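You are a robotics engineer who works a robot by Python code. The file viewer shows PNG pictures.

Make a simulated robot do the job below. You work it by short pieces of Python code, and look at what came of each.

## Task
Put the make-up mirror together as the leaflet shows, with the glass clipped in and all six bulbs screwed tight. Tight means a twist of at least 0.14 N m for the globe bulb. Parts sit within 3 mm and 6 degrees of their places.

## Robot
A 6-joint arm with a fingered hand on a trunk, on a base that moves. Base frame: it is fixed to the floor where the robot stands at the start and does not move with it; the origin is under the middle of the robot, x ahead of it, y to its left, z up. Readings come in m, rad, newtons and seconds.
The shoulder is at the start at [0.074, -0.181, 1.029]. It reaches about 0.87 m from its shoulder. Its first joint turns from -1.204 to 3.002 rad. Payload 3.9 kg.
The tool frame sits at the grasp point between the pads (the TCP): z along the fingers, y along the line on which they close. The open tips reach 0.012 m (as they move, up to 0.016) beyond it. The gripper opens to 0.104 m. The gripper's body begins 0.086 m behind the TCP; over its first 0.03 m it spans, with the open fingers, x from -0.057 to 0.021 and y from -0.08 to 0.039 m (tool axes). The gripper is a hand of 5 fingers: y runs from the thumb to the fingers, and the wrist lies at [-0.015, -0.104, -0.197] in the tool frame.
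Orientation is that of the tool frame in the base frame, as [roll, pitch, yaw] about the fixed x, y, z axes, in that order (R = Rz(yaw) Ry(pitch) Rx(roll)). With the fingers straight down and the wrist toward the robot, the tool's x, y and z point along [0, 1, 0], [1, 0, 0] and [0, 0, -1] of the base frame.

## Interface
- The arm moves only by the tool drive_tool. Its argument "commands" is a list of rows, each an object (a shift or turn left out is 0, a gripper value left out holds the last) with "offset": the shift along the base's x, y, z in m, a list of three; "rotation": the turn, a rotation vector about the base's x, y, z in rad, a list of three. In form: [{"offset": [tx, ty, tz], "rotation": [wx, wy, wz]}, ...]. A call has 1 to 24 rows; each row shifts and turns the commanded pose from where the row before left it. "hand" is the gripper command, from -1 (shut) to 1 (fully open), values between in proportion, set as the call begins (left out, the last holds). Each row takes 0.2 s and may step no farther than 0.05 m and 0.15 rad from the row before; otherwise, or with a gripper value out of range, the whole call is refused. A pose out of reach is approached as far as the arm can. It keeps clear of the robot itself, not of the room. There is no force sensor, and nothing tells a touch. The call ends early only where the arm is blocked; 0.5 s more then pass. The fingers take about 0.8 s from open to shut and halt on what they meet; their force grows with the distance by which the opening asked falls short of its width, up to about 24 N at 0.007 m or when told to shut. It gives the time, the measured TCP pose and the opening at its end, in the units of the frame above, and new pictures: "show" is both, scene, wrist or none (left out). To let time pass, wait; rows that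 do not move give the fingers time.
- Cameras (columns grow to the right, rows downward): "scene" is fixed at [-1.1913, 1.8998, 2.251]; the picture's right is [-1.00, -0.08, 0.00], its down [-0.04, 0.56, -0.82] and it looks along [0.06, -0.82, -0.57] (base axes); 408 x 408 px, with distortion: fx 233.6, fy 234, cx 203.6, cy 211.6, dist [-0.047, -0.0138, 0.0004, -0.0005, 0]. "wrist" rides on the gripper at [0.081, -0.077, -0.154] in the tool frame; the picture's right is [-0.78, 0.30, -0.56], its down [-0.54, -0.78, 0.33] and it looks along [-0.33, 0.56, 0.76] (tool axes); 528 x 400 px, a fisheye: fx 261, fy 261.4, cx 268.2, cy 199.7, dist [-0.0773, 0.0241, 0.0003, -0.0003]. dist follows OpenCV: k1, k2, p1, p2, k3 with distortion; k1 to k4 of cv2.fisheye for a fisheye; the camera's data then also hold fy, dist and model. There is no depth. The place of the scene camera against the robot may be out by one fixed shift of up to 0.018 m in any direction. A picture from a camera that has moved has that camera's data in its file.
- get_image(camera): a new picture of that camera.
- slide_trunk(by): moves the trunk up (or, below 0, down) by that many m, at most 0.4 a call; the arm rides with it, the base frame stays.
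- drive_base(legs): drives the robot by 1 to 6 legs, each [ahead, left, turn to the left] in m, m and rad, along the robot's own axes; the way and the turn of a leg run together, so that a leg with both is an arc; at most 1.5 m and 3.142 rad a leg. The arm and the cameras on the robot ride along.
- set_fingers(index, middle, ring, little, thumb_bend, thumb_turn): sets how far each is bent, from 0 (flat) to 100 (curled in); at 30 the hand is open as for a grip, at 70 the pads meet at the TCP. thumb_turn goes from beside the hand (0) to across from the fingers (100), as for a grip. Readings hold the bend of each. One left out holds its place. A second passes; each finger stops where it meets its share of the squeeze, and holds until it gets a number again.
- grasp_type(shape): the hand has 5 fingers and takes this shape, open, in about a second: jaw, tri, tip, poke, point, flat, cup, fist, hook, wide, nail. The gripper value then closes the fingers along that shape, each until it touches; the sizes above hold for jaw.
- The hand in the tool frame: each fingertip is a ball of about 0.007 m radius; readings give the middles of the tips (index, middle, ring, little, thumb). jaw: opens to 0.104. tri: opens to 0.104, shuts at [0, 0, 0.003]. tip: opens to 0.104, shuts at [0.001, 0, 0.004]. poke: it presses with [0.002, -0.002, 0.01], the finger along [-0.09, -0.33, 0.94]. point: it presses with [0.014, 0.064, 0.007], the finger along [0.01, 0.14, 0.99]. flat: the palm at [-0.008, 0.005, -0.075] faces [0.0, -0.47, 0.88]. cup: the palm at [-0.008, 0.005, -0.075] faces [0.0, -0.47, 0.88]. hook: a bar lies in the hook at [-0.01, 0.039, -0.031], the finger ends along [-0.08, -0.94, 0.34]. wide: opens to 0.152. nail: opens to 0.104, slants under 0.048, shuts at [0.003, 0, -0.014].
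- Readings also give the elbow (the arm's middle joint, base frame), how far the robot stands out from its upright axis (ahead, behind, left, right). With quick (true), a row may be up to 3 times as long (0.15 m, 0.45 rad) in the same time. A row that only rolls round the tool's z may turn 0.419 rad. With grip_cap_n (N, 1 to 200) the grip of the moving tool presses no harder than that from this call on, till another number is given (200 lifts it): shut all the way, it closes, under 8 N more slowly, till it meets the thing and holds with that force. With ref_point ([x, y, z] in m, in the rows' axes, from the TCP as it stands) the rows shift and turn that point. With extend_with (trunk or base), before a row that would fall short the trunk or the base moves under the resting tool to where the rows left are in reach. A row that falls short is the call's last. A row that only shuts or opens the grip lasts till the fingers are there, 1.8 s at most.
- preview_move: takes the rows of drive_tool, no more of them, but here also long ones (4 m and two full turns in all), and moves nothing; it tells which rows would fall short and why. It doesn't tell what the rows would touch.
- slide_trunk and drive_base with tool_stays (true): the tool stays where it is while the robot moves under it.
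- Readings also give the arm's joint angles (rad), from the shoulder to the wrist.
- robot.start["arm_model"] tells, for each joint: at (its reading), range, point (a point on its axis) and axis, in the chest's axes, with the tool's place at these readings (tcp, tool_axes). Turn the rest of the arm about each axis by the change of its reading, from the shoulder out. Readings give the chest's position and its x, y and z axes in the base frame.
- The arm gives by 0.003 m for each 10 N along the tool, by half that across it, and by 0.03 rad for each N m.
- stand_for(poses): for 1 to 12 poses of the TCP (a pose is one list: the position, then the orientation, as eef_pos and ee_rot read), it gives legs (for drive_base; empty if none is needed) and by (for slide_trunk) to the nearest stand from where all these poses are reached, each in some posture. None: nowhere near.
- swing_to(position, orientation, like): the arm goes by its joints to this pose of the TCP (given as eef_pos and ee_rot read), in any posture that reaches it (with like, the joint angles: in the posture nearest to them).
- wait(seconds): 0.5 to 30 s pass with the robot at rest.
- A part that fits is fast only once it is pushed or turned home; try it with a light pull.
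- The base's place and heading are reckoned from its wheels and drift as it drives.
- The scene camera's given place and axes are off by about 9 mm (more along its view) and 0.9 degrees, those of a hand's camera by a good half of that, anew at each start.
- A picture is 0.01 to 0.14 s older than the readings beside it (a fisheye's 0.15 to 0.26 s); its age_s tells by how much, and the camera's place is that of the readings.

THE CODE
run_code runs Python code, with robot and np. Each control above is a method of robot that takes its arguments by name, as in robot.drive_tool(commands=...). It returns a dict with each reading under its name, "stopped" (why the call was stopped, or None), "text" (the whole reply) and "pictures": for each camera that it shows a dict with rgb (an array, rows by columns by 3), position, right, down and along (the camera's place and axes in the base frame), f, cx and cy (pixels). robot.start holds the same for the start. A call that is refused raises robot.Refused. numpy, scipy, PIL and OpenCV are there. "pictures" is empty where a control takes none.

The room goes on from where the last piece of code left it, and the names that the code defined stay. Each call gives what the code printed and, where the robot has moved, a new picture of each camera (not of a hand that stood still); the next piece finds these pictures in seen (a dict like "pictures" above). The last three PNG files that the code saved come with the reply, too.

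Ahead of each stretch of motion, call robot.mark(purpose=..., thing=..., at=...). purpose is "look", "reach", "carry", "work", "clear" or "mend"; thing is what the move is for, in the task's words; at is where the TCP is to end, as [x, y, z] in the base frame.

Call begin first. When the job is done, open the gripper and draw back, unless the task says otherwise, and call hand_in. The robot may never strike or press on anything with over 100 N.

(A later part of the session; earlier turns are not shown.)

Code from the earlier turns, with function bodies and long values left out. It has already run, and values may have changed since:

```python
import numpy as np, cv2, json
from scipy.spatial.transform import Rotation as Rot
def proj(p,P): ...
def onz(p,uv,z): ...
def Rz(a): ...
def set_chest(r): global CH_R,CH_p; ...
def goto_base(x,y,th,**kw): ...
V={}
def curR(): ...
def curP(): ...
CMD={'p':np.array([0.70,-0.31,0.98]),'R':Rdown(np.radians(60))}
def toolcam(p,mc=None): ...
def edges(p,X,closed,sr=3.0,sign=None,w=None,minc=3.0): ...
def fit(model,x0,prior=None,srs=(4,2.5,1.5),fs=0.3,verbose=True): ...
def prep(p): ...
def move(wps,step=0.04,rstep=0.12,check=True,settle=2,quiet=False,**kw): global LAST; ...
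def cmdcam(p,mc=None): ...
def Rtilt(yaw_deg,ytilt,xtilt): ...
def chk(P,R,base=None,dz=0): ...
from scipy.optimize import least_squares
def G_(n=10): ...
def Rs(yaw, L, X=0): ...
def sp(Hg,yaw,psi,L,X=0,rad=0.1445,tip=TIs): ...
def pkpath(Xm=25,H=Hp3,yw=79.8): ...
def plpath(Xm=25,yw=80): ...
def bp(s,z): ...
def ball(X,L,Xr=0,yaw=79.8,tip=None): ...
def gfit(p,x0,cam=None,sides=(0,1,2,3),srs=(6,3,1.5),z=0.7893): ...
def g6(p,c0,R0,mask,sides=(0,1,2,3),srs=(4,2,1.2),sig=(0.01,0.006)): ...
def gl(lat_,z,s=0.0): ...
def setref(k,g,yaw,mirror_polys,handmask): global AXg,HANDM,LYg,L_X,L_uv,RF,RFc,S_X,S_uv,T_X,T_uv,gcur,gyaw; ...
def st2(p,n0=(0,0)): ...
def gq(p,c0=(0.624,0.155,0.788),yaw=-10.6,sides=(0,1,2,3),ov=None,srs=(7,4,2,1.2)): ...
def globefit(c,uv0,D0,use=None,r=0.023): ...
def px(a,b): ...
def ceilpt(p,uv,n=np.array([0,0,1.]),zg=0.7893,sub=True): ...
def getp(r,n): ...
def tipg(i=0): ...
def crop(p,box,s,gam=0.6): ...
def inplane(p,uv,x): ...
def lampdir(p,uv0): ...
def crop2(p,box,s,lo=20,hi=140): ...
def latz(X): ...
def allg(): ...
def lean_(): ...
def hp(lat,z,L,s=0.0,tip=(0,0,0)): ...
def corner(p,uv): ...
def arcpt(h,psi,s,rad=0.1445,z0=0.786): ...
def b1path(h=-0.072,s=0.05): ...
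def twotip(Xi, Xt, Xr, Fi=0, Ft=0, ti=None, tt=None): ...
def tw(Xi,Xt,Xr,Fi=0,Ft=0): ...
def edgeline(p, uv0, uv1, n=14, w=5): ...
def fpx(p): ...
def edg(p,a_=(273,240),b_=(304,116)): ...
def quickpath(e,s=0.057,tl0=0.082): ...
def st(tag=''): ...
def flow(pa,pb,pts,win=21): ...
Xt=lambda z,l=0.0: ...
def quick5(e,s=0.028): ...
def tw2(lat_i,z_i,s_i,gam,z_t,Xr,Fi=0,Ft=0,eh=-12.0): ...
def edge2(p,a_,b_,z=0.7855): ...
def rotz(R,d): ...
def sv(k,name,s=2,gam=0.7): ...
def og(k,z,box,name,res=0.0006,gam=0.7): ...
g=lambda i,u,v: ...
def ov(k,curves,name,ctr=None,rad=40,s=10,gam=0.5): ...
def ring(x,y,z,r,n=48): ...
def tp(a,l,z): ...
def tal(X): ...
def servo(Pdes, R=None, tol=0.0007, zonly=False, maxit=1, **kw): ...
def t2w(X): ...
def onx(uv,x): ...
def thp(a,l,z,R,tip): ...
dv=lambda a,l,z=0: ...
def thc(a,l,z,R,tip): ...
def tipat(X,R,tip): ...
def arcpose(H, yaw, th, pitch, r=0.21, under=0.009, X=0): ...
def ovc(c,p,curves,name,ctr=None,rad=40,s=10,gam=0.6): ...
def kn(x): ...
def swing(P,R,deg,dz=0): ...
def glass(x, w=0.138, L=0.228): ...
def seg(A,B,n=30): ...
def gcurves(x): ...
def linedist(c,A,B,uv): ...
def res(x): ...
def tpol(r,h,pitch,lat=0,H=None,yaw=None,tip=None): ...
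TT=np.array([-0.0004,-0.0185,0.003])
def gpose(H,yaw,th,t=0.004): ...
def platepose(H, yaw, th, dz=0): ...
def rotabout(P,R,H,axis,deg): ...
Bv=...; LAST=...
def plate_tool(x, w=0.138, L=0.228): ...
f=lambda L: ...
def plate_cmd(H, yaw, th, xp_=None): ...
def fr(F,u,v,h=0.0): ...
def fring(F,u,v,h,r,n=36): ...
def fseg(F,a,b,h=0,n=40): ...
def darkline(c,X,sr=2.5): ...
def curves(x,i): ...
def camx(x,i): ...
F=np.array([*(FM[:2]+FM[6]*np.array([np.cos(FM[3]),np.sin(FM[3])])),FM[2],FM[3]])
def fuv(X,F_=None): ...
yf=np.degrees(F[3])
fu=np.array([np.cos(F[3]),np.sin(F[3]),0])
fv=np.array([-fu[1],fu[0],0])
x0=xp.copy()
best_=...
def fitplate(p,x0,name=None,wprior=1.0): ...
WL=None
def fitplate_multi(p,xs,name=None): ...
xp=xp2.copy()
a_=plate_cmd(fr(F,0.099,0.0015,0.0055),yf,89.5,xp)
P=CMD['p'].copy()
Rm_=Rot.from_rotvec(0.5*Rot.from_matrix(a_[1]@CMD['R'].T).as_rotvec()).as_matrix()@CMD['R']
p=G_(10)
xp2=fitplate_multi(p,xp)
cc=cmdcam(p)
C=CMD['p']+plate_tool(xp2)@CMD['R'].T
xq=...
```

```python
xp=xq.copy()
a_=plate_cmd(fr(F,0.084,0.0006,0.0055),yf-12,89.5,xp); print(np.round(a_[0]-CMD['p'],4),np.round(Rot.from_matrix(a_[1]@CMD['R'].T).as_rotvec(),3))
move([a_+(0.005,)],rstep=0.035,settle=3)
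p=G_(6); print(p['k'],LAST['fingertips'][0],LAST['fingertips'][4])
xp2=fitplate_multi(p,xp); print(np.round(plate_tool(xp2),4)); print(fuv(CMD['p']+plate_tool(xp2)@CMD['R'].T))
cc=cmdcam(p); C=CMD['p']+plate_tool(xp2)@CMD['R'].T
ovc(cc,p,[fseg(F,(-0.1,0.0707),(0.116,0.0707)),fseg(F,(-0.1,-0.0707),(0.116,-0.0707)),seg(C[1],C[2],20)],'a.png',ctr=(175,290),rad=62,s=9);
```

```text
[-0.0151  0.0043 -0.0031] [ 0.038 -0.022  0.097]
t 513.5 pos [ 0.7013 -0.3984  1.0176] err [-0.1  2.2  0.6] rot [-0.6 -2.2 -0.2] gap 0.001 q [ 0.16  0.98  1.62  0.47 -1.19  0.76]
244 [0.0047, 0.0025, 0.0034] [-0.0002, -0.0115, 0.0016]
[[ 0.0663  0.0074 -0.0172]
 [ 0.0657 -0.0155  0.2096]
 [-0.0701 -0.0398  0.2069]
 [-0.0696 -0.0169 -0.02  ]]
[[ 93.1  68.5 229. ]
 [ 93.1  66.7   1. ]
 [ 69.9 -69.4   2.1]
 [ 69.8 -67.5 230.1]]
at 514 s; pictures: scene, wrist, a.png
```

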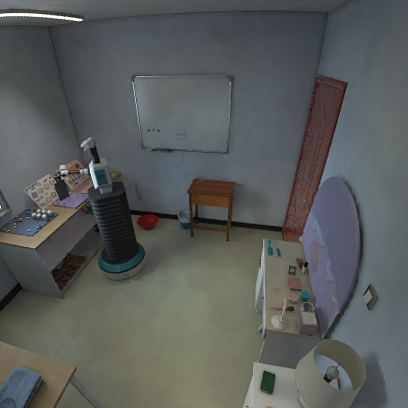

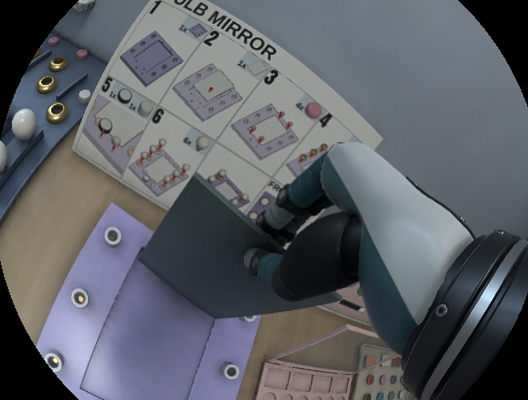

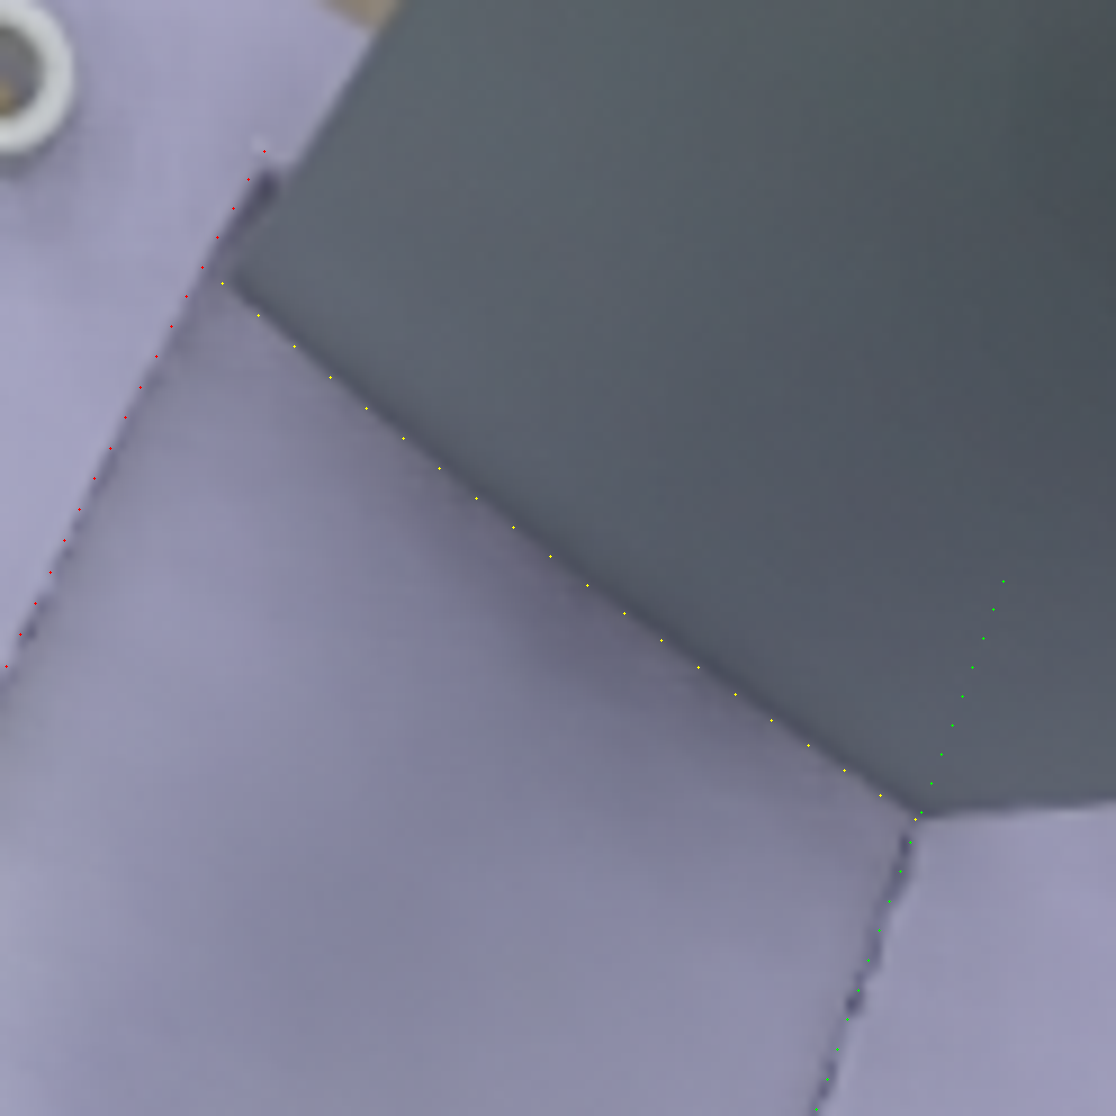

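```python
robot.mark(purpose='carry',thing='glass (into the recess)',at=[0.55,-0.375,0.95])
xp=xp2.copy(); P=CMD['p'].copy(); print(P)
move([(P+fv*0.0015+[0,0,-0.0005],None),(P+fv*0.0015+[0,0,-0.0068],None,0.0022)],settle=2)
p=G_(6); print(p['k'],LAST['fingertips'][0],LAST['fingertips'][4])
xp2=fitplate_multi(p,xp); print(np.round(plate_tool(xp2),4)); print(fuv(CMD['p']+plate_tool(xp2)@CMD['R'].T))
cc=cmdcam(p); C=CMD['p']+plate_tool(xp2)@CMD['R'].T
ovc(cc,p,[fseg(F,(-0.1,0.0707),(0.116,0.0707)),fseg(F,(-0.1,-0.0707),(0.116,-0.0707)),seg(C[1],C[2],20)],'a.png',ctr=(175,290),rad=62,s=9);
```

```text
[ 0.7014 -0.4006  1.017 ]
t 514.8 pos [ 0.7011 -0.3989  1.0136] err [-0.6  0.3  3.4] rot [-0.6 -2.2 -0.2] gap 0.0011 q [ 0.17  0.96  1.61  0.46 -1.19  0.76]
245 [0.0047, 0.0025, 0.0034] [-0.0002, -0.0115, 0.0016]
[[ 0.0662  0.004  -0.0186]
 [ 0.0669 -0.0148  0.2086]
 [-0.0698 -0.0332  0.2076]
 [-0.0706 -0.0144 -0.0197]]
[[ 89.6  69.9 223.2]
 [ 93.7  69.4  -4.7]
 [ 76.4 -67.5  -4.7]
 [ 72.4 -67.  223.3]]
at 515 s; pictures: scene, wrist, a.png
```

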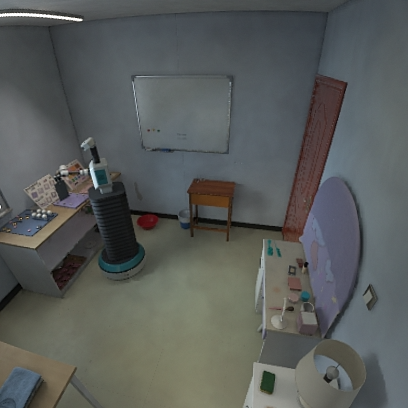

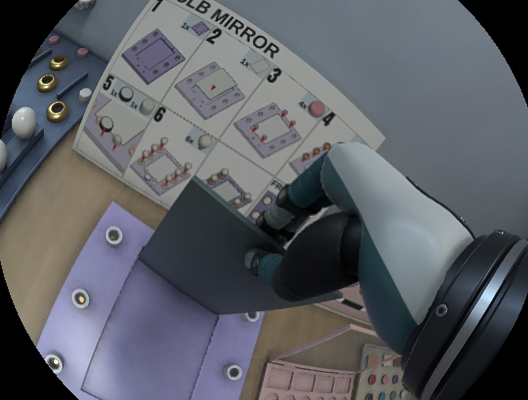

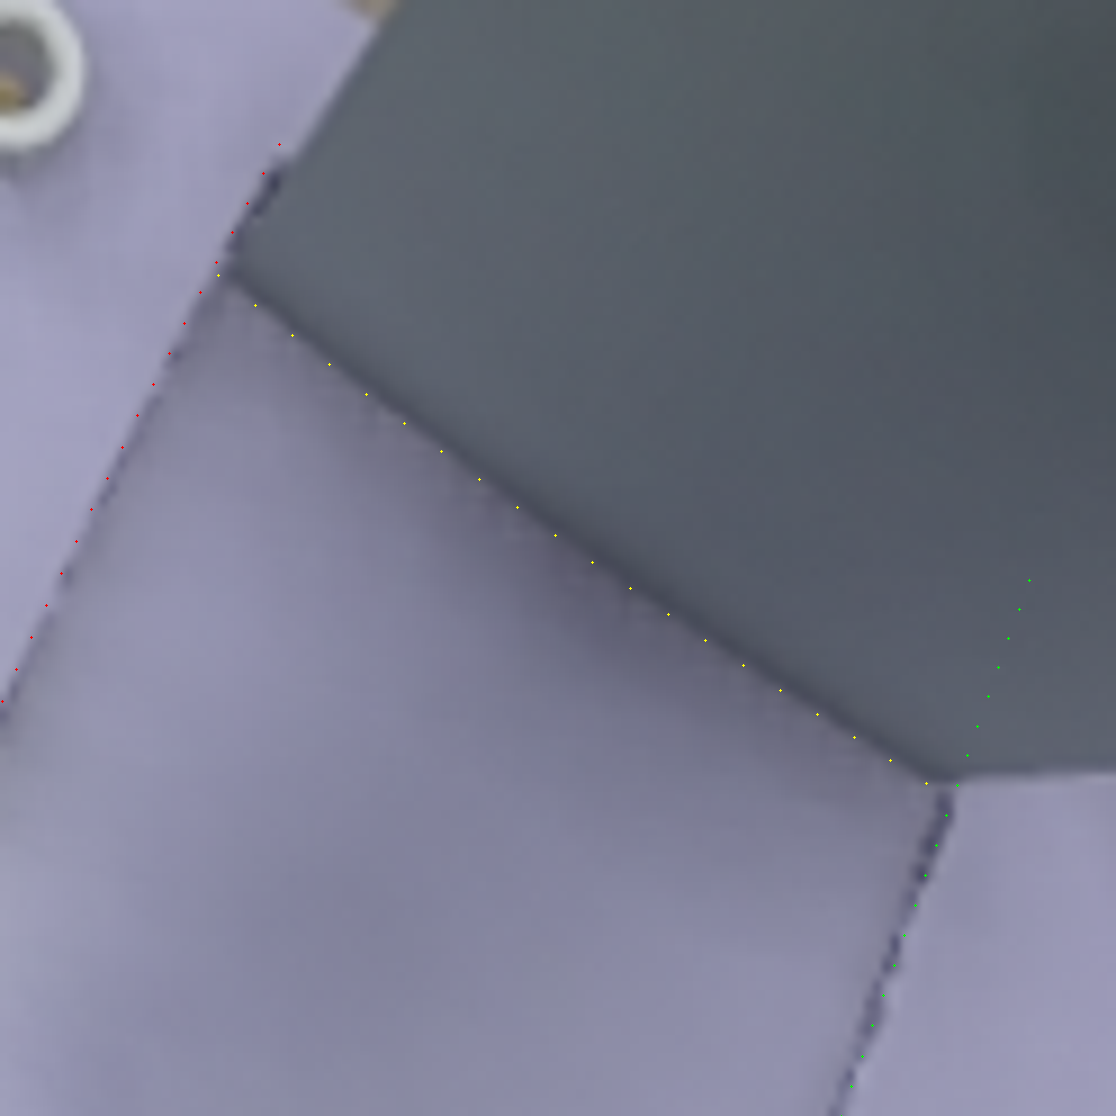

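```python
xp=xp2.copy(); P=CMD['p'].copy(); R=CMD['R'].copy(); C=P+plate_tool(xp)@R.T; Hc=0.5*(C[0]+C[3])
Q,Rr=rotabout(P,R,Hc,[0,0,1],6.5)
move([(P+[0,0,0.0034],None),(0.5*(P+Q)+fu*0.008+[0,0,0.0034],Rz(np.radians(3.2))@R),(Q+fu*0.016+[0,0,0.0034],Rr),(Q+fu*0.023+[0,0,0.0034],Rr)],step=0.005,settle=3)
p=G_(6); print(p['k'],LAST['fingertips'][0],LAST['fingertips'][4])
x0=xp.copy(); x0[5]*=0.7
xp2=fitplate_multi(p,x0); print(np.round(plate_tool(xp2),4)); print(fuv(CMD['p']+plate_tool(xp2)@CMD['R'].T))
cc=cmdcam(p); C=CMD['p']+plate_tool(xp2)@CMD['R'].T
ovc(cc,p,[fseg(F,(-0.1,0.0707),(0.116,0.0707)),fseg(F,(-0.1,-0.0707),(0.116,-0.0707)),seg(C[1],C[2],20)],'a.png',ctr=(175,290),rad=62,s=9);
```

```text
t 517.3 pos [ 0.7256 -0.4012  1.0142] err [1.4 1.2 0.6] rot [ 3.6 -2.5 -4.6] gap 0.0001 q [ 0.27  0.93  1.49  0.54 -1.13  0.55]
246 [0.0102, 0.001, 0.0038] [-0.0026, -0.0109, 0.0021]
[[ 0.0649 -0.0129 -0.0335]
 [ 0.0703 -0.0572  0.19  ]
 [-0.0653 -0.0329  0.1981]
 [-0.0707  0.0114 -0.0254]]
[[ 86.7  67.  239.8]
 [ 64.7  68.5  12.9]
 [106.  -63.1   8.1]
 [128.1 -64.5 235. ]]
at 517 s; pictures: scene, wrist, a.png
```

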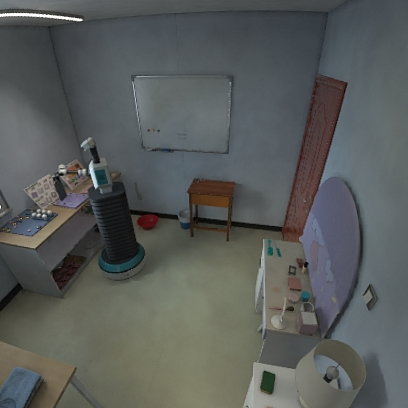

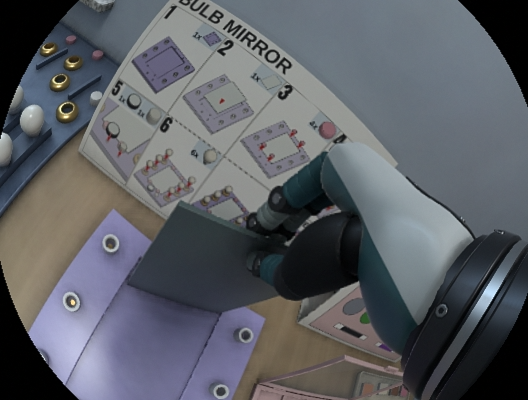

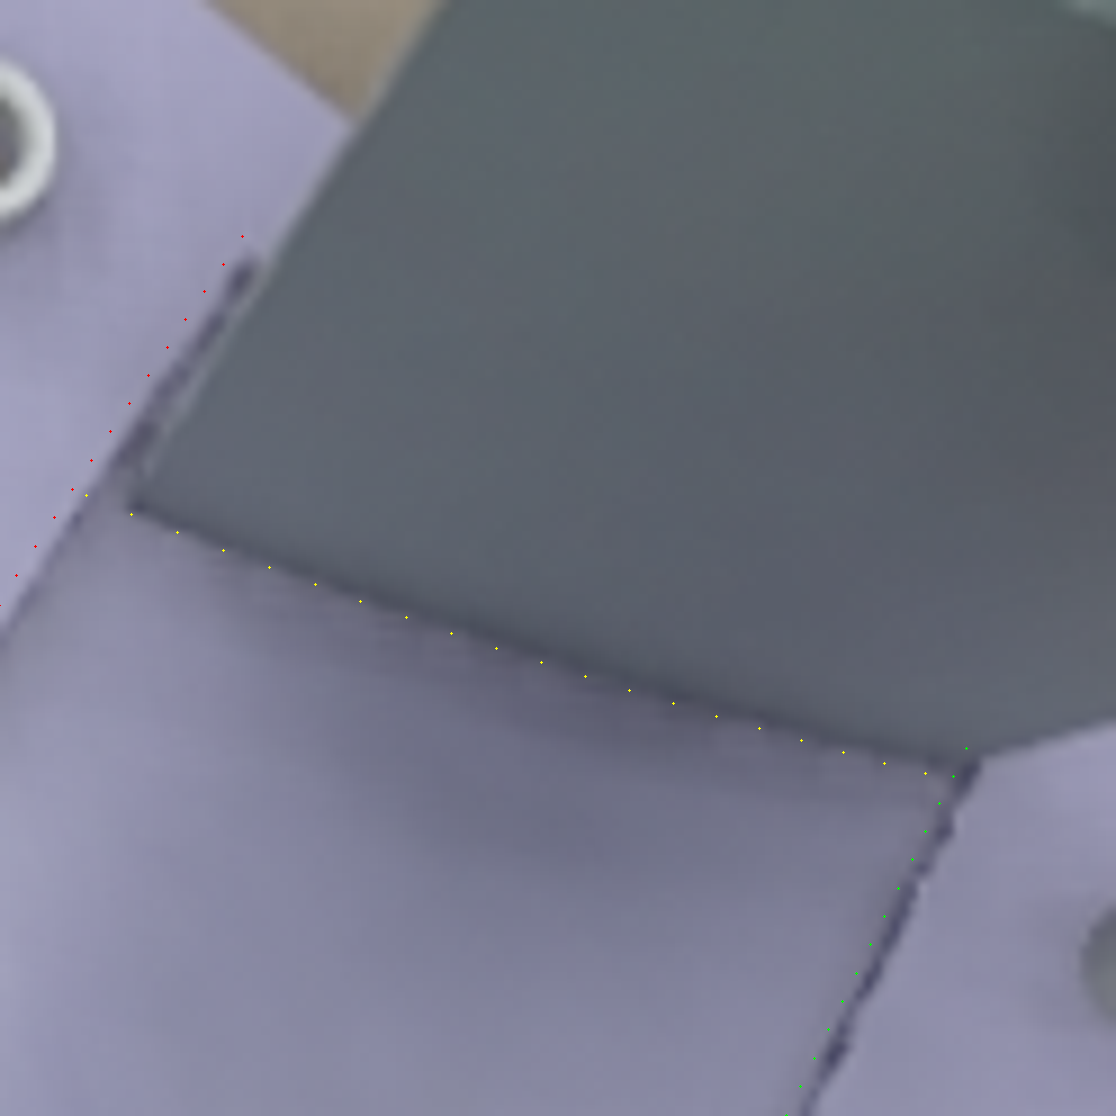

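```python
def refit_F(p,F0,dark=True,socks_=((0,1),(1,1),(0,-1),(1,-1)),umax=0.04,cam=None,fixz=True,verbose=True,lines=(1,-1),near=False,rings=(0.0119,0.0074)):
    c=cmdcam(p) if cam is None else cam; x=np.array(F0,float)
    def cur(x):
        out=[('d',fseg(x,(-0.11,s_*0.0707),(umax,s_*0.0707),-0.001)) for s_ in lines] if dark else []
        if near: out+=[('d',fseg(x,(-0.1152,0.066),(-0.1152,-0.066),-0.001))]
        for iu,iv in socks_: out+=[('c',fring(x,iu*0.0975,iv*0.1132,0.0185,r_)) for r_ in rings]
        return out
    for sr in (3,2,1.3):
        E=[darkline(c,X,sr) if k_=='d' else edges(c,X,True,min(sr,2.0))[:3] for k_,X in cur(x)]
        def f_(y):
            r=np.concatenate([np.sum((proj(c,X[ii])-e)*n,1)/0.25 for (k_,X),(ii,e,n) in zip(cur(y),E) if len(ii)])
            return np.r_[np.sign(r)*np.sqrt(np.log1p(r*r)),(y[2]-F0[2])/(0.0003 if fixz else 0.003)]
        s=least_squares(f_,x,x_scale=0.001); x=s.x
    if verbose: print('F',np.round(x[:3],4),round(np.degrees(x[3]),2),'med',round(float(np.median(np.abs(s.fun))),2),len(s.fun))
    return x
Fv=refit_F(p,F+[0,-0.002,0,0],fixz=False)
f=lambda L: (np.array(L,float)+0.5)/9-0.5+[175-62,290-62]
CL,CR=onz(cc,f([(129,506),(945,767)]),Fv[2]-0.004); print(fuv(CL,Fv),fuv(CR,Fv),np.linalg.norm(CL-CR)); print(fuv(CMD['p'],Fv))
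print('far-left recess corner',fuv(onz(cc,f([(243,262)]),Fv[2]-0.001),Fv))
crop(p,(110,180,330,340),5,0.7).save('a.png')
```

```text
F [ 0.613  -0.3901  0.8049] -9.99 med 0.39 333
[71.5 65.2 -4. ] [112.8 -67.9  -4. ] 0.1393021027933564
[111.6   7.2 208.7]
far-left recess corner [[114.4  71.1  -1. ]]
at 517 s; pictures: a.png
```

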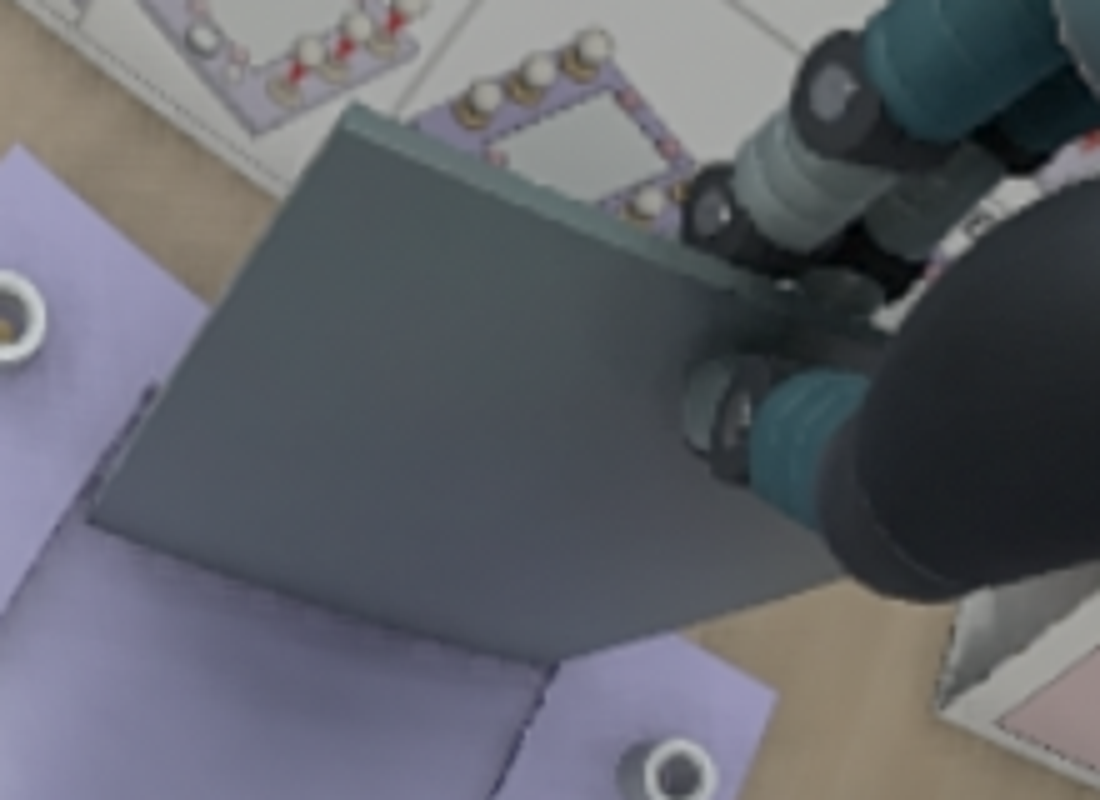

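```python
F=Fv.copy(); yf=np.degrees(F[3]); fu=np.array([np.cos(F[3]),np.sin(F[3]),0]); fv=np.array([-fu[1],fu[0],0])
Hc=0.5*(CL+CR); d=CL-CR; yh=np.degrees(np.arctan2(-d[0],d[1])); print(yh,Hc)
def pp_(H,yaw,th,r=0.2118,off=0.007,lat=0.002,hyaw=None):
    a=np.array([np.cos(np.radians(yaw)),np.sin(np.radians(yaw)),0]); l=np.array([-a[1],a[0],0]); T=np.radians(th); u=-a*np.cos(T)+np.array([0,0,np.sin(T)]); n=a*np.sin(T)+np.array([0,0,np.cos(T)])
    return (H+u*r+n*off+l*lat,Rtilt(yaw if hyaw is None else hyaw,np.sin(np.radians(90-th)),0))
y0=np.degrees(np.arctan2(CMD['R'][1,1],CMD['R'][0,1])); print(y0,np.round(CMD['R'][:,2],3), np.round(pp_(Hc,yh,93.8)[0]-CMD['p'],4))
wps=[pp_(Hc,yh,t,hyaw=y0+(yh-y0)*min(1,(94-t)/20)) for t in (92,88,83,77,71,65,59,55,52)]
print(chk(*wps[-1]))
move(wps,grip_cap_n=7,hand=-1.0,settle=2)
p=G_(6); cc=cmdcam(p); print(p['k'],LAST['finger_gap'],LAST['fingertips'][0],LAST['fingertips'][1],LAST['fingertips'][4])
ovc(cc,p,[fseg(F,(-0.115,0.0707),(0.115,0.0707)),fseg(F,(-0.115,-0.0707),(0.115,-0.0707)),fseg(F,(0.115,0.0707),(0.115,-0.0707)),seg(CL,CR,20)],'a.png',ctr=(220,270),rad=120,s=4);
```

```text
7.245642425649972 [ 0.7035 -0.4074  0.8009]
-3.242126767484952 [ 0.1   -0.011 -0.995] [-0.     -0.0003 -0.0019]
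(-1, None)
PREVIEW would fall short: row 5, 6, 7, 8, 9, 10 (row 5: the arm can't take that pose from this posture; short by 0.017 m and 0.105 rad; no clear posture reaches the last pose from here; it does with the base -0.1 m ahead and 0.0 to the left; it does with the tool turned by [0.035, -0.262, 0.0] rad about the base axes; with extend_with the robot looks for a place from which the rows are in reach)
fingertips at the last pose, as now bent (base frame): [[0.582, -0.41, 0.97], [0.586, -0.429, 0.971], [0.539, -0.451, 1.022], [0.537, -0.464, 1.025], [0.573, -0.424, 0.964]]
Traceback (most recent call last):
  File "code333", line 9, in <module>
    move(wps,grip_cap_n=7,hand=-1.0,settle=2)
    ~~~~^^^^^^^^^^^^^^^^^^^^^^^^^^^^^^^^^^^^^
  File "code34", line 8, in move
    print('PREVIEW',t); raise RuntimeError('preview')
                        ^^^^^^^^^^^^^^^^^^^^^^^^^^^^^
RuntimeError: preview
at 517 s; pictures: scene, wrist
```

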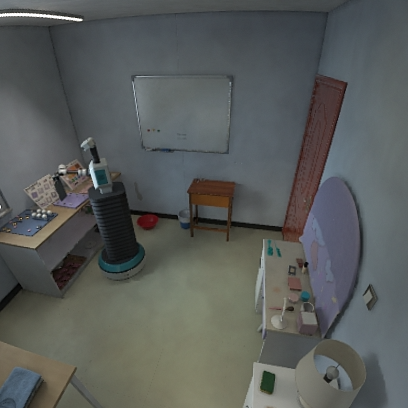

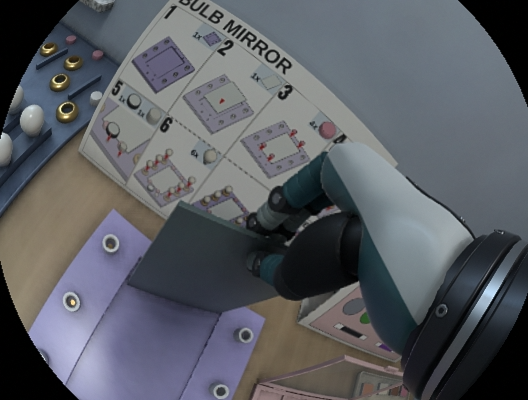

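```python
print(LAST['joint angles'],Bv)
for hy in (7,0,-5,-10,-15):
    print(hy,[float(chk(*pp_(Hc,yh,t,hyaw=hy))[0]) for t in (90,83,77,71,65,59,52,45)])
print([chk(*pp_(Hc,yh,t,hyaw=-5))[1] for t in (90,77,65,52)])
Ha=fr(F,0.112,0,-0.004)
print('aligned',[(t,chk(*pp_(Ha,yf,t))) for t in (77,65,52,40)])
```

```text
[0.271, 0.932, 0.0, 1.491, 0.541, -1.129, 0.545] [-0.0021 -0.115   0.512 ]
7 [0.46, 0.14, -1.0, -1.0, -1.0, -1.0, -1.0, -1.0]
0 [0.49, 0.23, -1.0, -1.0, -1.0, -1.0, -1.0, -1.0]
-5 [0.52, 0.3, -1.0, -1.0, -1.0, -1.0, -1.0, 0.16]
-10 [0.55, 0.36, -1.0, -1.0, -1.0, -1.0, -1.0, 0.3]
-15 [0.58, 0.43, 0.21, -1.0, -1.0, -1.0, -1.0, 0.4]
[array([ 0.32,  0.93,  0.  ,  1.46,  0.59, -1.25,  0.51]), None, None, None]
aligned [(77, (np.float64(0.37), array([-0.1 ,  1.08,  0.  ,  1.73,  0.35, -1.  ,  1.05]))), (65, (-1, None)), (52, (np.float64(0.42), array([-0.6 ,  1.03,  0.  ,  1.83, -0.7 , -0.88,  1.95]))), (40, (np.float64(0.56), array([-0.57,  0.78,  0.  ,  1.68, -1.24, -0.86,  2.2 ])))]
at 517 s; pictures: none, as the robot has not moved
```

```python
path=[(CMD['p'],CMD['R'])]+[pp_(Hc,yh,t,hyaw=0) for t in (83,75,68,60,52)]+[pp_(Ha,yf,t) for t in (52,40)]+[tpol(212,60,48,H=Ha,yaw=yf),tpol(218,14,42,H=Ha,yaw=yf),tpol(245,14,42,H=Ha,yaw=yf)]
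for dz in (0,-0.05,-0.1,-0.15,-0.2,-0.25):
    print('dz',dz,[float(chk(P,R,Bv,dz)[0]) for P,R in path])
res=[]
for dx in (0,-0.04,-0.08,-0.12):
  for dy in (-0.04,0,0.04,0.08):
    for dth in (-0.1,0,0.1,0.2):
        b=Bv+[dx,dy,dth]; res.append((min(float(chk(P,R,b,0)[0]) for P,R in path),dx,dy,dth))
res.sort(reverse=True); print(res[:12])
```

```text
dz 0 [0.53, 0.23, -1.0, -1.0, -1.0, -1.0, 0.42, 0.56, 0.49, 0.4, 0.43]
dz -0.05 [0.46, -1.0, -1.0, -1.0, -1.0, -1.0, -1.0, 0.46, 0.5, 0.48, 0.47]
dz -0.1 [0.42, -1.0, -1.0, -1.0, -1.0, -1.0, -1.0, -1.0, 0.38, 0.43, 0.37]
dz -0.15 [0.43, -1.0, -1.0, -1.0, -1.0, -1.0, -1.0, -1.0, -1.0, 0.25, 0.19]
dz -0.2 [0.4, -1.0, -1.0, -1.0, -1.0, -1.0, -1.0, -1.0, -1.0, -1.0, -1.0]
dz -0.25 [0.28, 0.22, -1.0, -1.0, -1.0, -1.0, -1.0, -1.0, -1.0, -1.0, -1.0]
[(0.28, 0, -0.04, -0.1), (0.21, -0.08, -0.04, 0), (0.19, -0.04, -0.04, -0.1), (0.16, -0.04, 0, -0.1), (0.15, -0.08, 0, 0), (0.13, -0.12, -0.04, 0.1), (0.12, -0.08, -0.04, -0.1), (0.08, -0.04, 0.04, -0.1), (0.04, -0.08, 0, -0.1), (-0.04, -0.08, 0.04, -0.1), (-1.0, 0, 0.08, 0.2), (-1.0, 0, 0.08, 0.1)]
at 517 s; pictures: none, as the robot has not moved
```

```python
import time, inspect
import dis, io, contextlib
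k=G_(6); print(k, type(V), len(V))
from PIL import Image
pw=robot.get_image(camera='wrist')['pictures']['wrist']
ps=robot.get_image(camera='scene')['pictures']['scene']
Image.fromarray(pw['rgb']).resize((1056,800),Image.LANCZOS).save('w.png')
Image.fromarray(ps['rgb']).resize((1224,1224),Image.LANCZOS).save('s.png')
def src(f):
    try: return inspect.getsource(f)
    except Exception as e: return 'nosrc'
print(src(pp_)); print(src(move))
```

```text
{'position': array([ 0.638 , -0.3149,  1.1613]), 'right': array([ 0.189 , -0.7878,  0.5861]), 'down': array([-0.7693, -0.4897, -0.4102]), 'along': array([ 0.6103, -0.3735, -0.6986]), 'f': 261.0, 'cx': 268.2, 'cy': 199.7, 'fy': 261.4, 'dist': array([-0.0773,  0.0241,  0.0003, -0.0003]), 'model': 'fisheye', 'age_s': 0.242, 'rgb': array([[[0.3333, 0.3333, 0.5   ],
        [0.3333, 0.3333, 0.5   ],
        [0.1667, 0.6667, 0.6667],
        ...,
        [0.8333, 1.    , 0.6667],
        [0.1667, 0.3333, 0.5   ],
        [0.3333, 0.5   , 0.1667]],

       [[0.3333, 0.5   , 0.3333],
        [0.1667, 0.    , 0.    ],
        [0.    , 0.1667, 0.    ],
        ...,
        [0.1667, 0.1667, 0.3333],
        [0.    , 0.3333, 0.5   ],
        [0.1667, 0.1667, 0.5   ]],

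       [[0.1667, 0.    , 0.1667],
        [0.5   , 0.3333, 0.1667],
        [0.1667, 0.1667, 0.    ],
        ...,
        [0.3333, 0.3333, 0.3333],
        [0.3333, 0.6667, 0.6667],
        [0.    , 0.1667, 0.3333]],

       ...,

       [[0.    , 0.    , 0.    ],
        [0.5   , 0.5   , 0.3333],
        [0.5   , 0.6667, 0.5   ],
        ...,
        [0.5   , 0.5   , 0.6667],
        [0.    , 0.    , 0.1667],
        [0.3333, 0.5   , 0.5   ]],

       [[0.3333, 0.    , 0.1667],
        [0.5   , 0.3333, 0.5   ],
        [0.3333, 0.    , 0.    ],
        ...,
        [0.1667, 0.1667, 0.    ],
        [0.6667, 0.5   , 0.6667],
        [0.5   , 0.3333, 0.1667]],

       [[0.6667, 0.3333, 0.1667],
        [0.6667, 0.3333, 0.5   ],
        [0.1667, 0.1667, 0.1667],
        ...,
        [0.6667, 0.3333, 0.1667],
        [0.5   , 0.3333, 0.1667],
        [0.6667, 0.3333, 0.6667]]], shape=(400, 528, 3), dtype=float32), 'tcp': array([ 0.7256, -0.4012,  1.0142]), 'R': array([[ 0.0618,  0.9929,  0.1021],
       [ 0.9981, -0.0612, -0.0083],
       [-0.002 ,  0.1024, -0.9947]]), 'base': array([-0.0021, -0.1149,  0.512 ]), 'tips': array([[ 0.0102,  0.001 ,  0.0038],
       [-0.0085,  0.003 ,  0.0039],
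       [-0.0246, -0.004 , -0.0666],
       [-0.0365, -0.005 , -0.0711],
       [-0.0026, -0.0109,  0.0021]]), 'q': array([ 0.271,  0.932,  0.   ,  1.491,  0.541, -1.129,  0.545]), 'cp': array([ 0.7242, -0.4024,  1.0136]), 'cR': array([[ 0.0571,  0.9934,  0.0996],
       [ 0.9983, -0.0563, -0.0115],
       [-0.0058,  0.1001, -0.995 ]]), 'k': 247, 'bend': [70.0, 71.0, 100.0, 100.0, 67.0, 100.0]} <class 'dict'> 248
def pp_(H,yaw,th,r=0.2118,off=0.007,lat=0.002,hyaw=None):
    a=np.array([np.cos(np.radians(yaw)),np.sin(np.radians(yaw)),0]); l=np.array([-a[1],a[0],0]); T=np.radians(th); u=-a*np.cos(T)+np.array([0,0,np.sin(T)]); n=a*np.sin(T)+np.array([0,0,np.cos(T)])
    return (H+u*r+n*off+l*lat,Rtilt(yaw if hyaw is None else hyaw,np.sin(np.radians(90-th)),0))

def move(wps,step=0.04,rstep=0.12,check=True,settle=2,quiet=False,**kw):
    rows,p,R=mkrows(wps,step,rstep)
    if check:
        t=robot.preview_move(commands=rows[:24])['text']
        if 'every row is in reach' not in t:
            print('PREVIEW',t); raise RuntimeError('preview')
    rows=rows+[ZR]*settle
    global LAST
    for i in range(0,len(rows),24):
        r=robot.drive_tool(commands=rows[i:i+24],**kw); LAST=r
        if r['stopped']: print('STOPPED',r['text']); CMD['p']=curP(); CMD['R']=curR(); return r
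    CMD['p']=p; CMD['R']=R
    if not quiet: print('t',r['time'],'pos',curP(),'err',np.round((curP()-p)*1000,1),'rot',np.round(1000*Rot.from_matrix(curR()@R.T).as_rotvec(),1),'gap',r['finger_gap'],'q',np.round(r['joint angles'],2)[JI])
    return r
at 517 s; pictures: w.png, s.png
```

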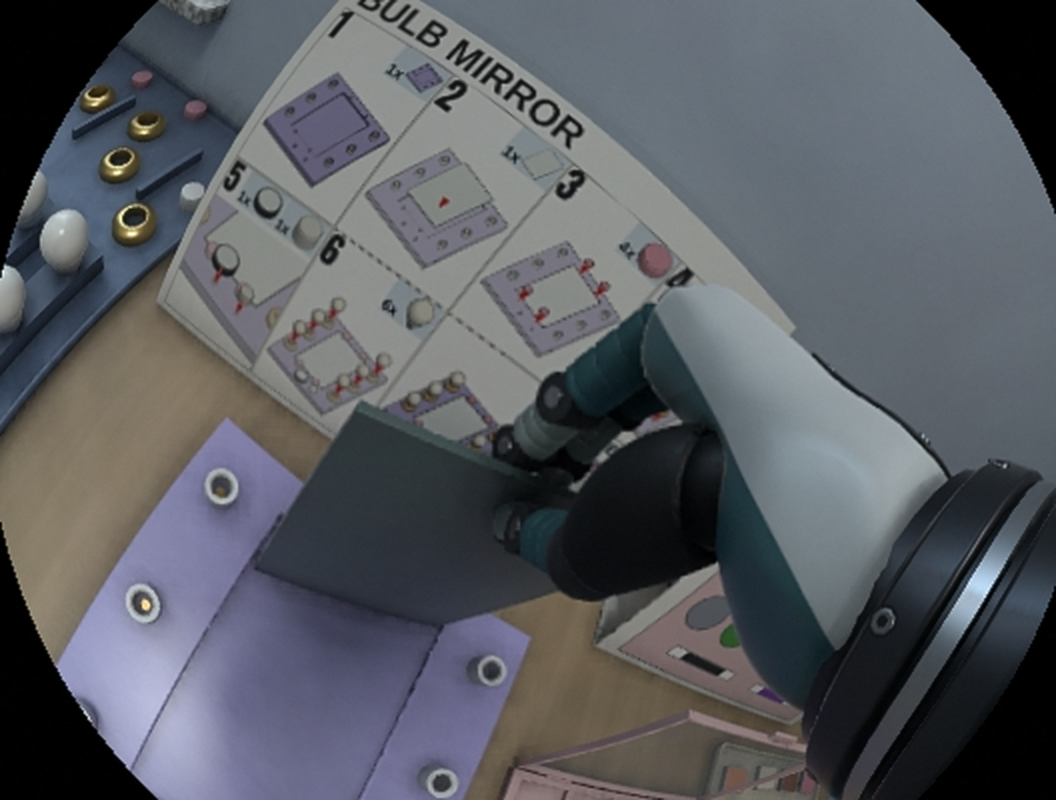

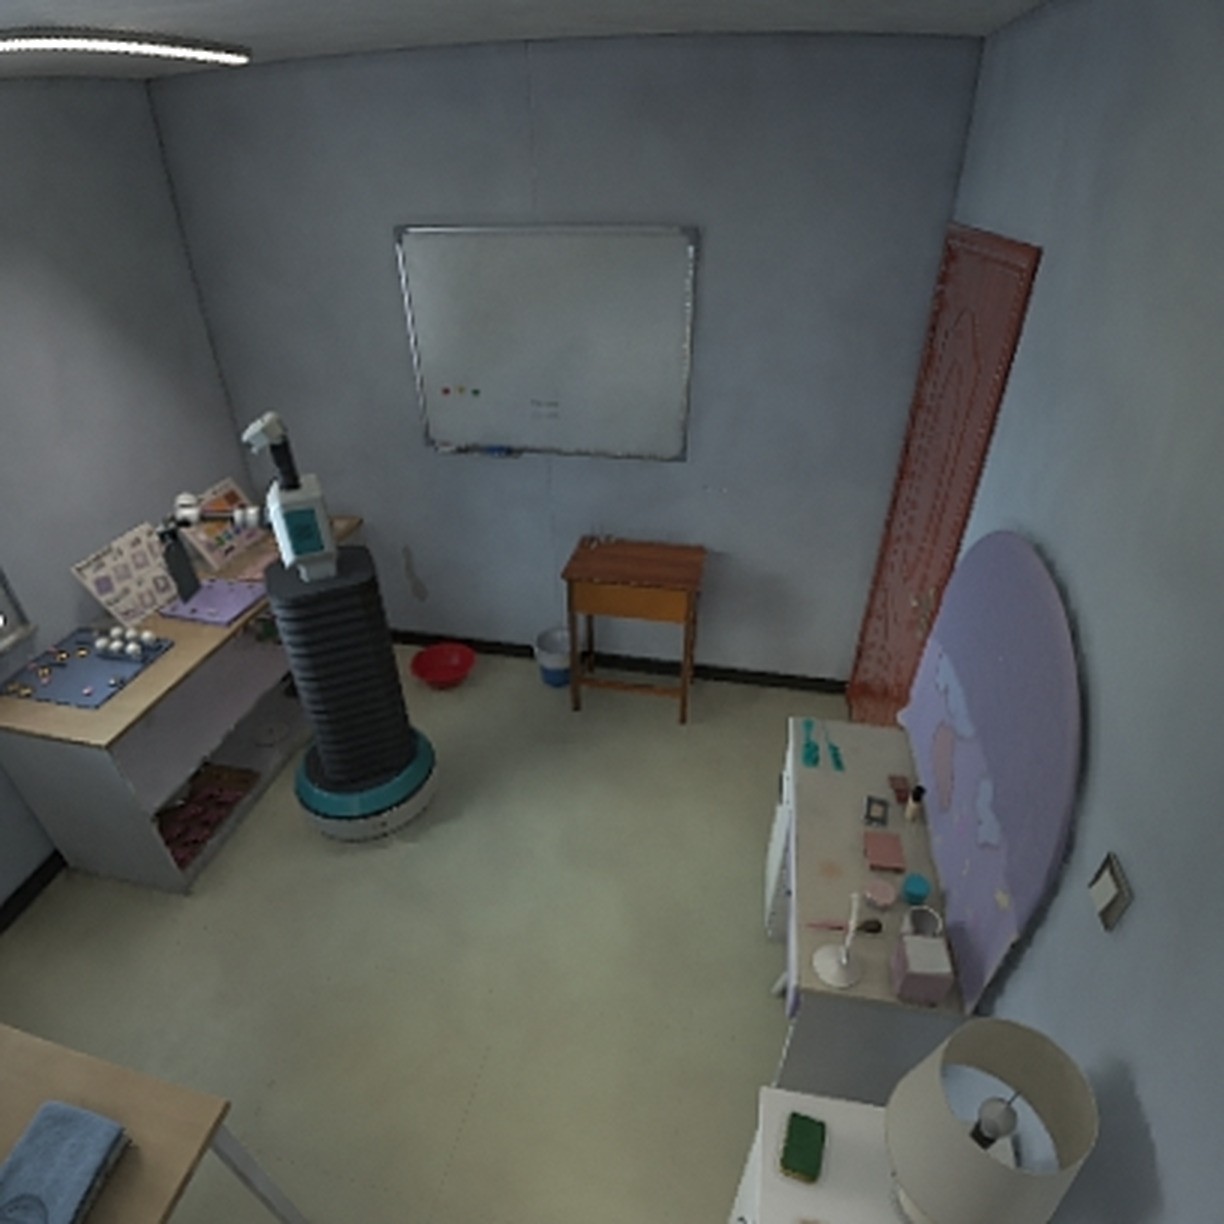

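```python
path=[pp_(Hc,yh,th,hyaw=0) for th in (95,85,75,65,52)]
def swingp(d,th=52):
    P,R=pp_(Hc,yh,th,hyaw=0); return rotabout(P,R,CR,[0,0,1],d)
path+=[swingp(-8),swingp(-17)]
path+=[pp_(Ha,yf,th,hyaw=yf-5) for th in (52,45,40)]
path+=[tpol(212,130,50,H=Ha,yaw=yf),tpol(214,55,45,H=Ha,yaw=yf),tpol(218,14,42,H=Ha,yaw=yf),tpol(240,14,42,H=Ha,yaw=yf)]
print(yf,TT)
for d in [(0,-0.04,-0.1),(-0.03,-0.04,-0.1),(0,-0.06,-0.1),(0,-0.05,-0.15),(-0.03,-0.05,-0.05),(0,0,-0.15),(0,-0.02,-0.15),(0,-0.08,-0.05)]:
    b=Bv+np.array(d); print(d,[chk(P,R,b)[0] for P,R in path])
```

```text
-9.991923253213896 [-0.0004 -0.0185  0.003 ]
(0, -0.04, -0.1) [np.float64(0.62), np.float64(0.73), np.float64(0.61), np.float64(0.45), np.float64(0.3), np.float64(0.42), np.float64(0.48), np.float64(0.5), np.float64(0.44), np.float64(0.42), np.float64(0.36), np.float64(0.31), np.float64(0.28), np.float64(0.3)]
(-0.03, -0.04, -0.1) [np.float64(0.4), np.float64(0.76), np.float64(0.69), np.float64(0.47), np.float64(0.21), np.float64(0.38), np.float64(0.5), np.float64(0.49), np.float64(0.4), np.float64(0.38), np.float64(0.32), np.float64(0.28), np.float64(0.24), np.float64(0.27)]
(0, -0.06, -0.1) [np.float64(0.61), np.float64(0.7), np.float64(0.69), np.float64(0.52), np.float64(0.29), np.float64(0.43), np.float64(0.41), np.float64(0.43), np.float64(0.38), np.float64(0.36), np.float64(0.35), np.float64(0.3), np.float64(0.27), np.float64(0.26)]
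(0, -0.05, -0.15) [np.float64(0.6), np.float64(0.7), np.float64(0.74), np.float64(0.54), np.float64(0.22), np.float64(0.38), np.float64(0.38), np.float64(0.4), np.float64(0.36), np.float64(0.35), np.float64(0.28), np.float64(0.25), np.float64(0.22), np.float64(0.24)]
(-0.03, -0.05, -0.05) [np.float64(0.49), np.float64(0.74), np.float64(0.6), np.float64(0.45), np.float64(0.3), np.float64(0.43), np.float64(0.53), np.float64(0.54), np.float64(0.46), np.float64(0.45), np.float64(0.38), np.float64(0.33), np.float64(0.3), np.float64(0.32)]
(0, 0, -0.15) [np.float64(0.54), np.float64(0.75), np.float64(0.59), np.float64(0.36), np.float64(0.21), np.float64(0.34), np.float64(0.49), np.float64(0.46), np.float64(0.38), np.float64(0.37), np.float64(0.31), np.float64(0.27), np.float64(0.23), np.float64(0.25)]
(0, -0.02, -0.15) [np.float64(0.57), np.float64(0.74), np.float64(0.67), np.float64(0.44), np.float64(0.2), np.float64(0.36), np.float64(0.48), np.float64(0.47), np.float64(0.38), np.float64(0.36), np.float64(0.3), np.float64(0.26), np.float64(0.22), np.float64(0.25)]
(0, -0.08, -0.05) [np.float64(0.58), np.float64(0.7), np.float64(0.64), np.float64(0.55), np.float64(0.37), np.float64(0.49), np.float64(0.4), np.float64(0.43), np.float64(0.37), np.float64(0.34), np.float64(0.4), np.float64(0.3), np.float64(0.27), np.float64(0.23)]
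at 517 s; pictures: none, as the robot has not moved
```

```python
robot.mark(purpose='carry',thing='glass',at=[0.724,-0.402,1.014])
Pk,Rk=CMD['p'].copy(),CMD['R'].copy()
r=goto_base(Bv[0]-0.005,Bv[1]-0.045,Bv[2]-0.09,tool_stays=True)
LAST=r; Bv=np.array(LAST['robot x, y, heading']); set_chest(LAST)
print(r['stopped'],curP()-Pk,Rot.from_matrix(curR()@Rk.T).as_rotvec(),r['joint angles'],r['fingertips'])
CMD['p']=curP().copy(); CMD['R']=curR().copy()
p=G_(10); sv(p['k'],'w.png')
F1=refit_F(p,F)
print(F)
```

```text
t 519.4 stopped None pos [ 0.7257 -0.4012  1.0141] rot [3.042 0.005 1.515] gap 0.0001 q [ 0.55  0.6   0.    1.39  0.28 -1.26  0.35] bend [71.0, 71.0, 100.0, 100.0, 67.0, 100.0]
base [-0.0042, -0.1535, 0.418] [0.605, 0.326, 0.284, 0.582]
None [0.0015 0.0012 0.0005] [0.0008 0.0007 0.0014] [0.546, 0.595, 0.0, 1.388, 0.281, -1.257, 0.349] [[0.0067, 0.0006, 0.0029], [-0.0105, 0.002, 0.0026], [-0.0246, -0.004, -0.0666], [-0.0365, -0.005, -0.0711], [-0.0007, -0.0111, 0.0033]]
F [ 0.6126 -0.3908  0.8051] -10.0 med 1.15 192
[ 0.613  -0.3901  0.8049 -0.1744]
at 519 s; pictures: scene, wrist, w.png
```

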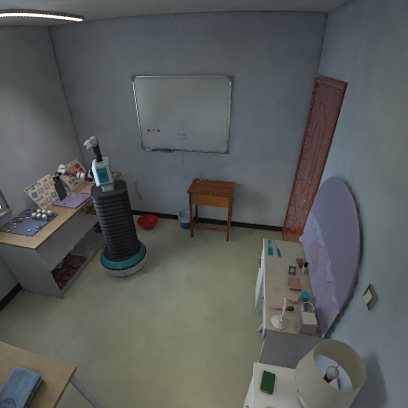

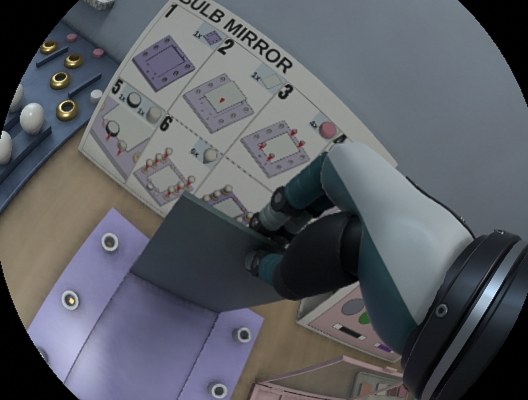

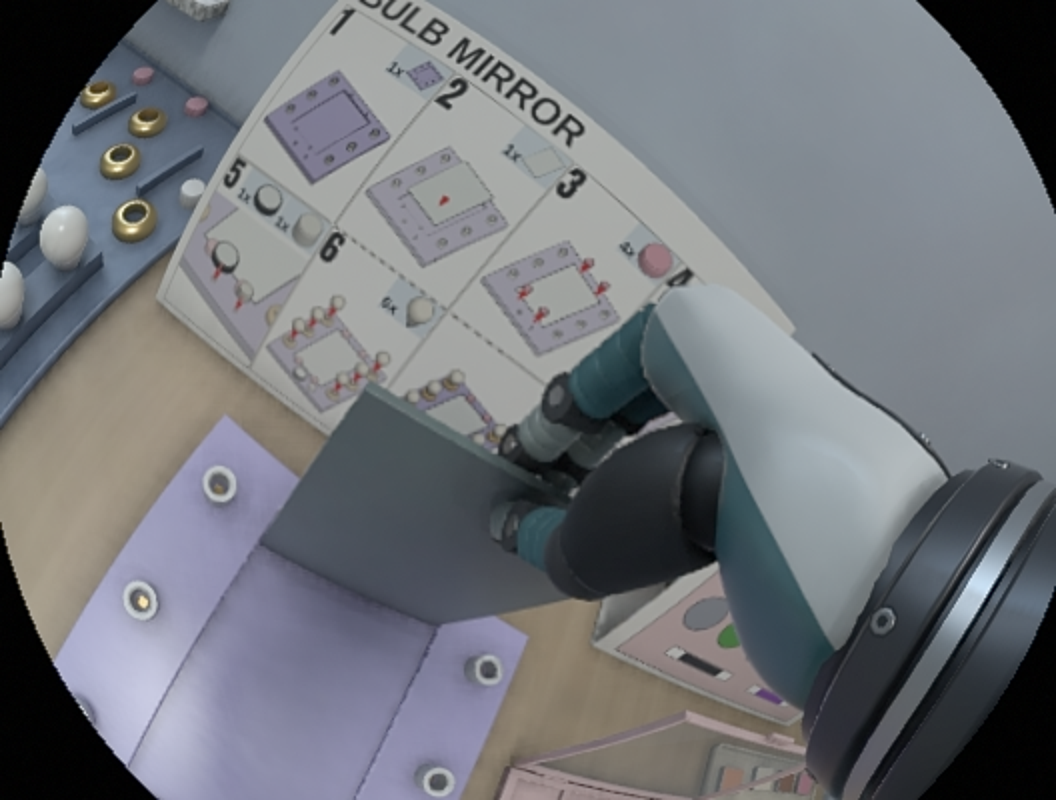

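```python
F=F1
c=cmdcam(p)
a=crop(p,(105,250,155,300),10,0.6); b=crop(p,(195,290,245,340),10,0.6)
im=Image.new('RGB',(1000,500)); im.paste(a,(0,0)); im.paste(b,(500,0)); im.save('c.png')
ovc(c,p,[fseg(F,(-0.115,0.0707),(0.115,0.0707),0,60),fseg(F,(-0.115,-0.0707),(0.115,-0.0707),0,60),fseg(F,(0.115,0.0707),(0.115,-0.0707),0,40)]+[fring(F,iu*0.0975,iv*0.1132,0.0185,0.0119) for iu in (0,1) for iv in (1,-1)],'o.png',ctr=(150,290),rad=110,s=5)
print(fuv(onz(c,[[131,272.5],[219.5,312.5]],F[2]-0.004)))
```

```text
[[ 89.9  71.1  -4. ]
 [116.4 -68.1  -4. ]]
at 519 s; pictures: c.png, o.png
```

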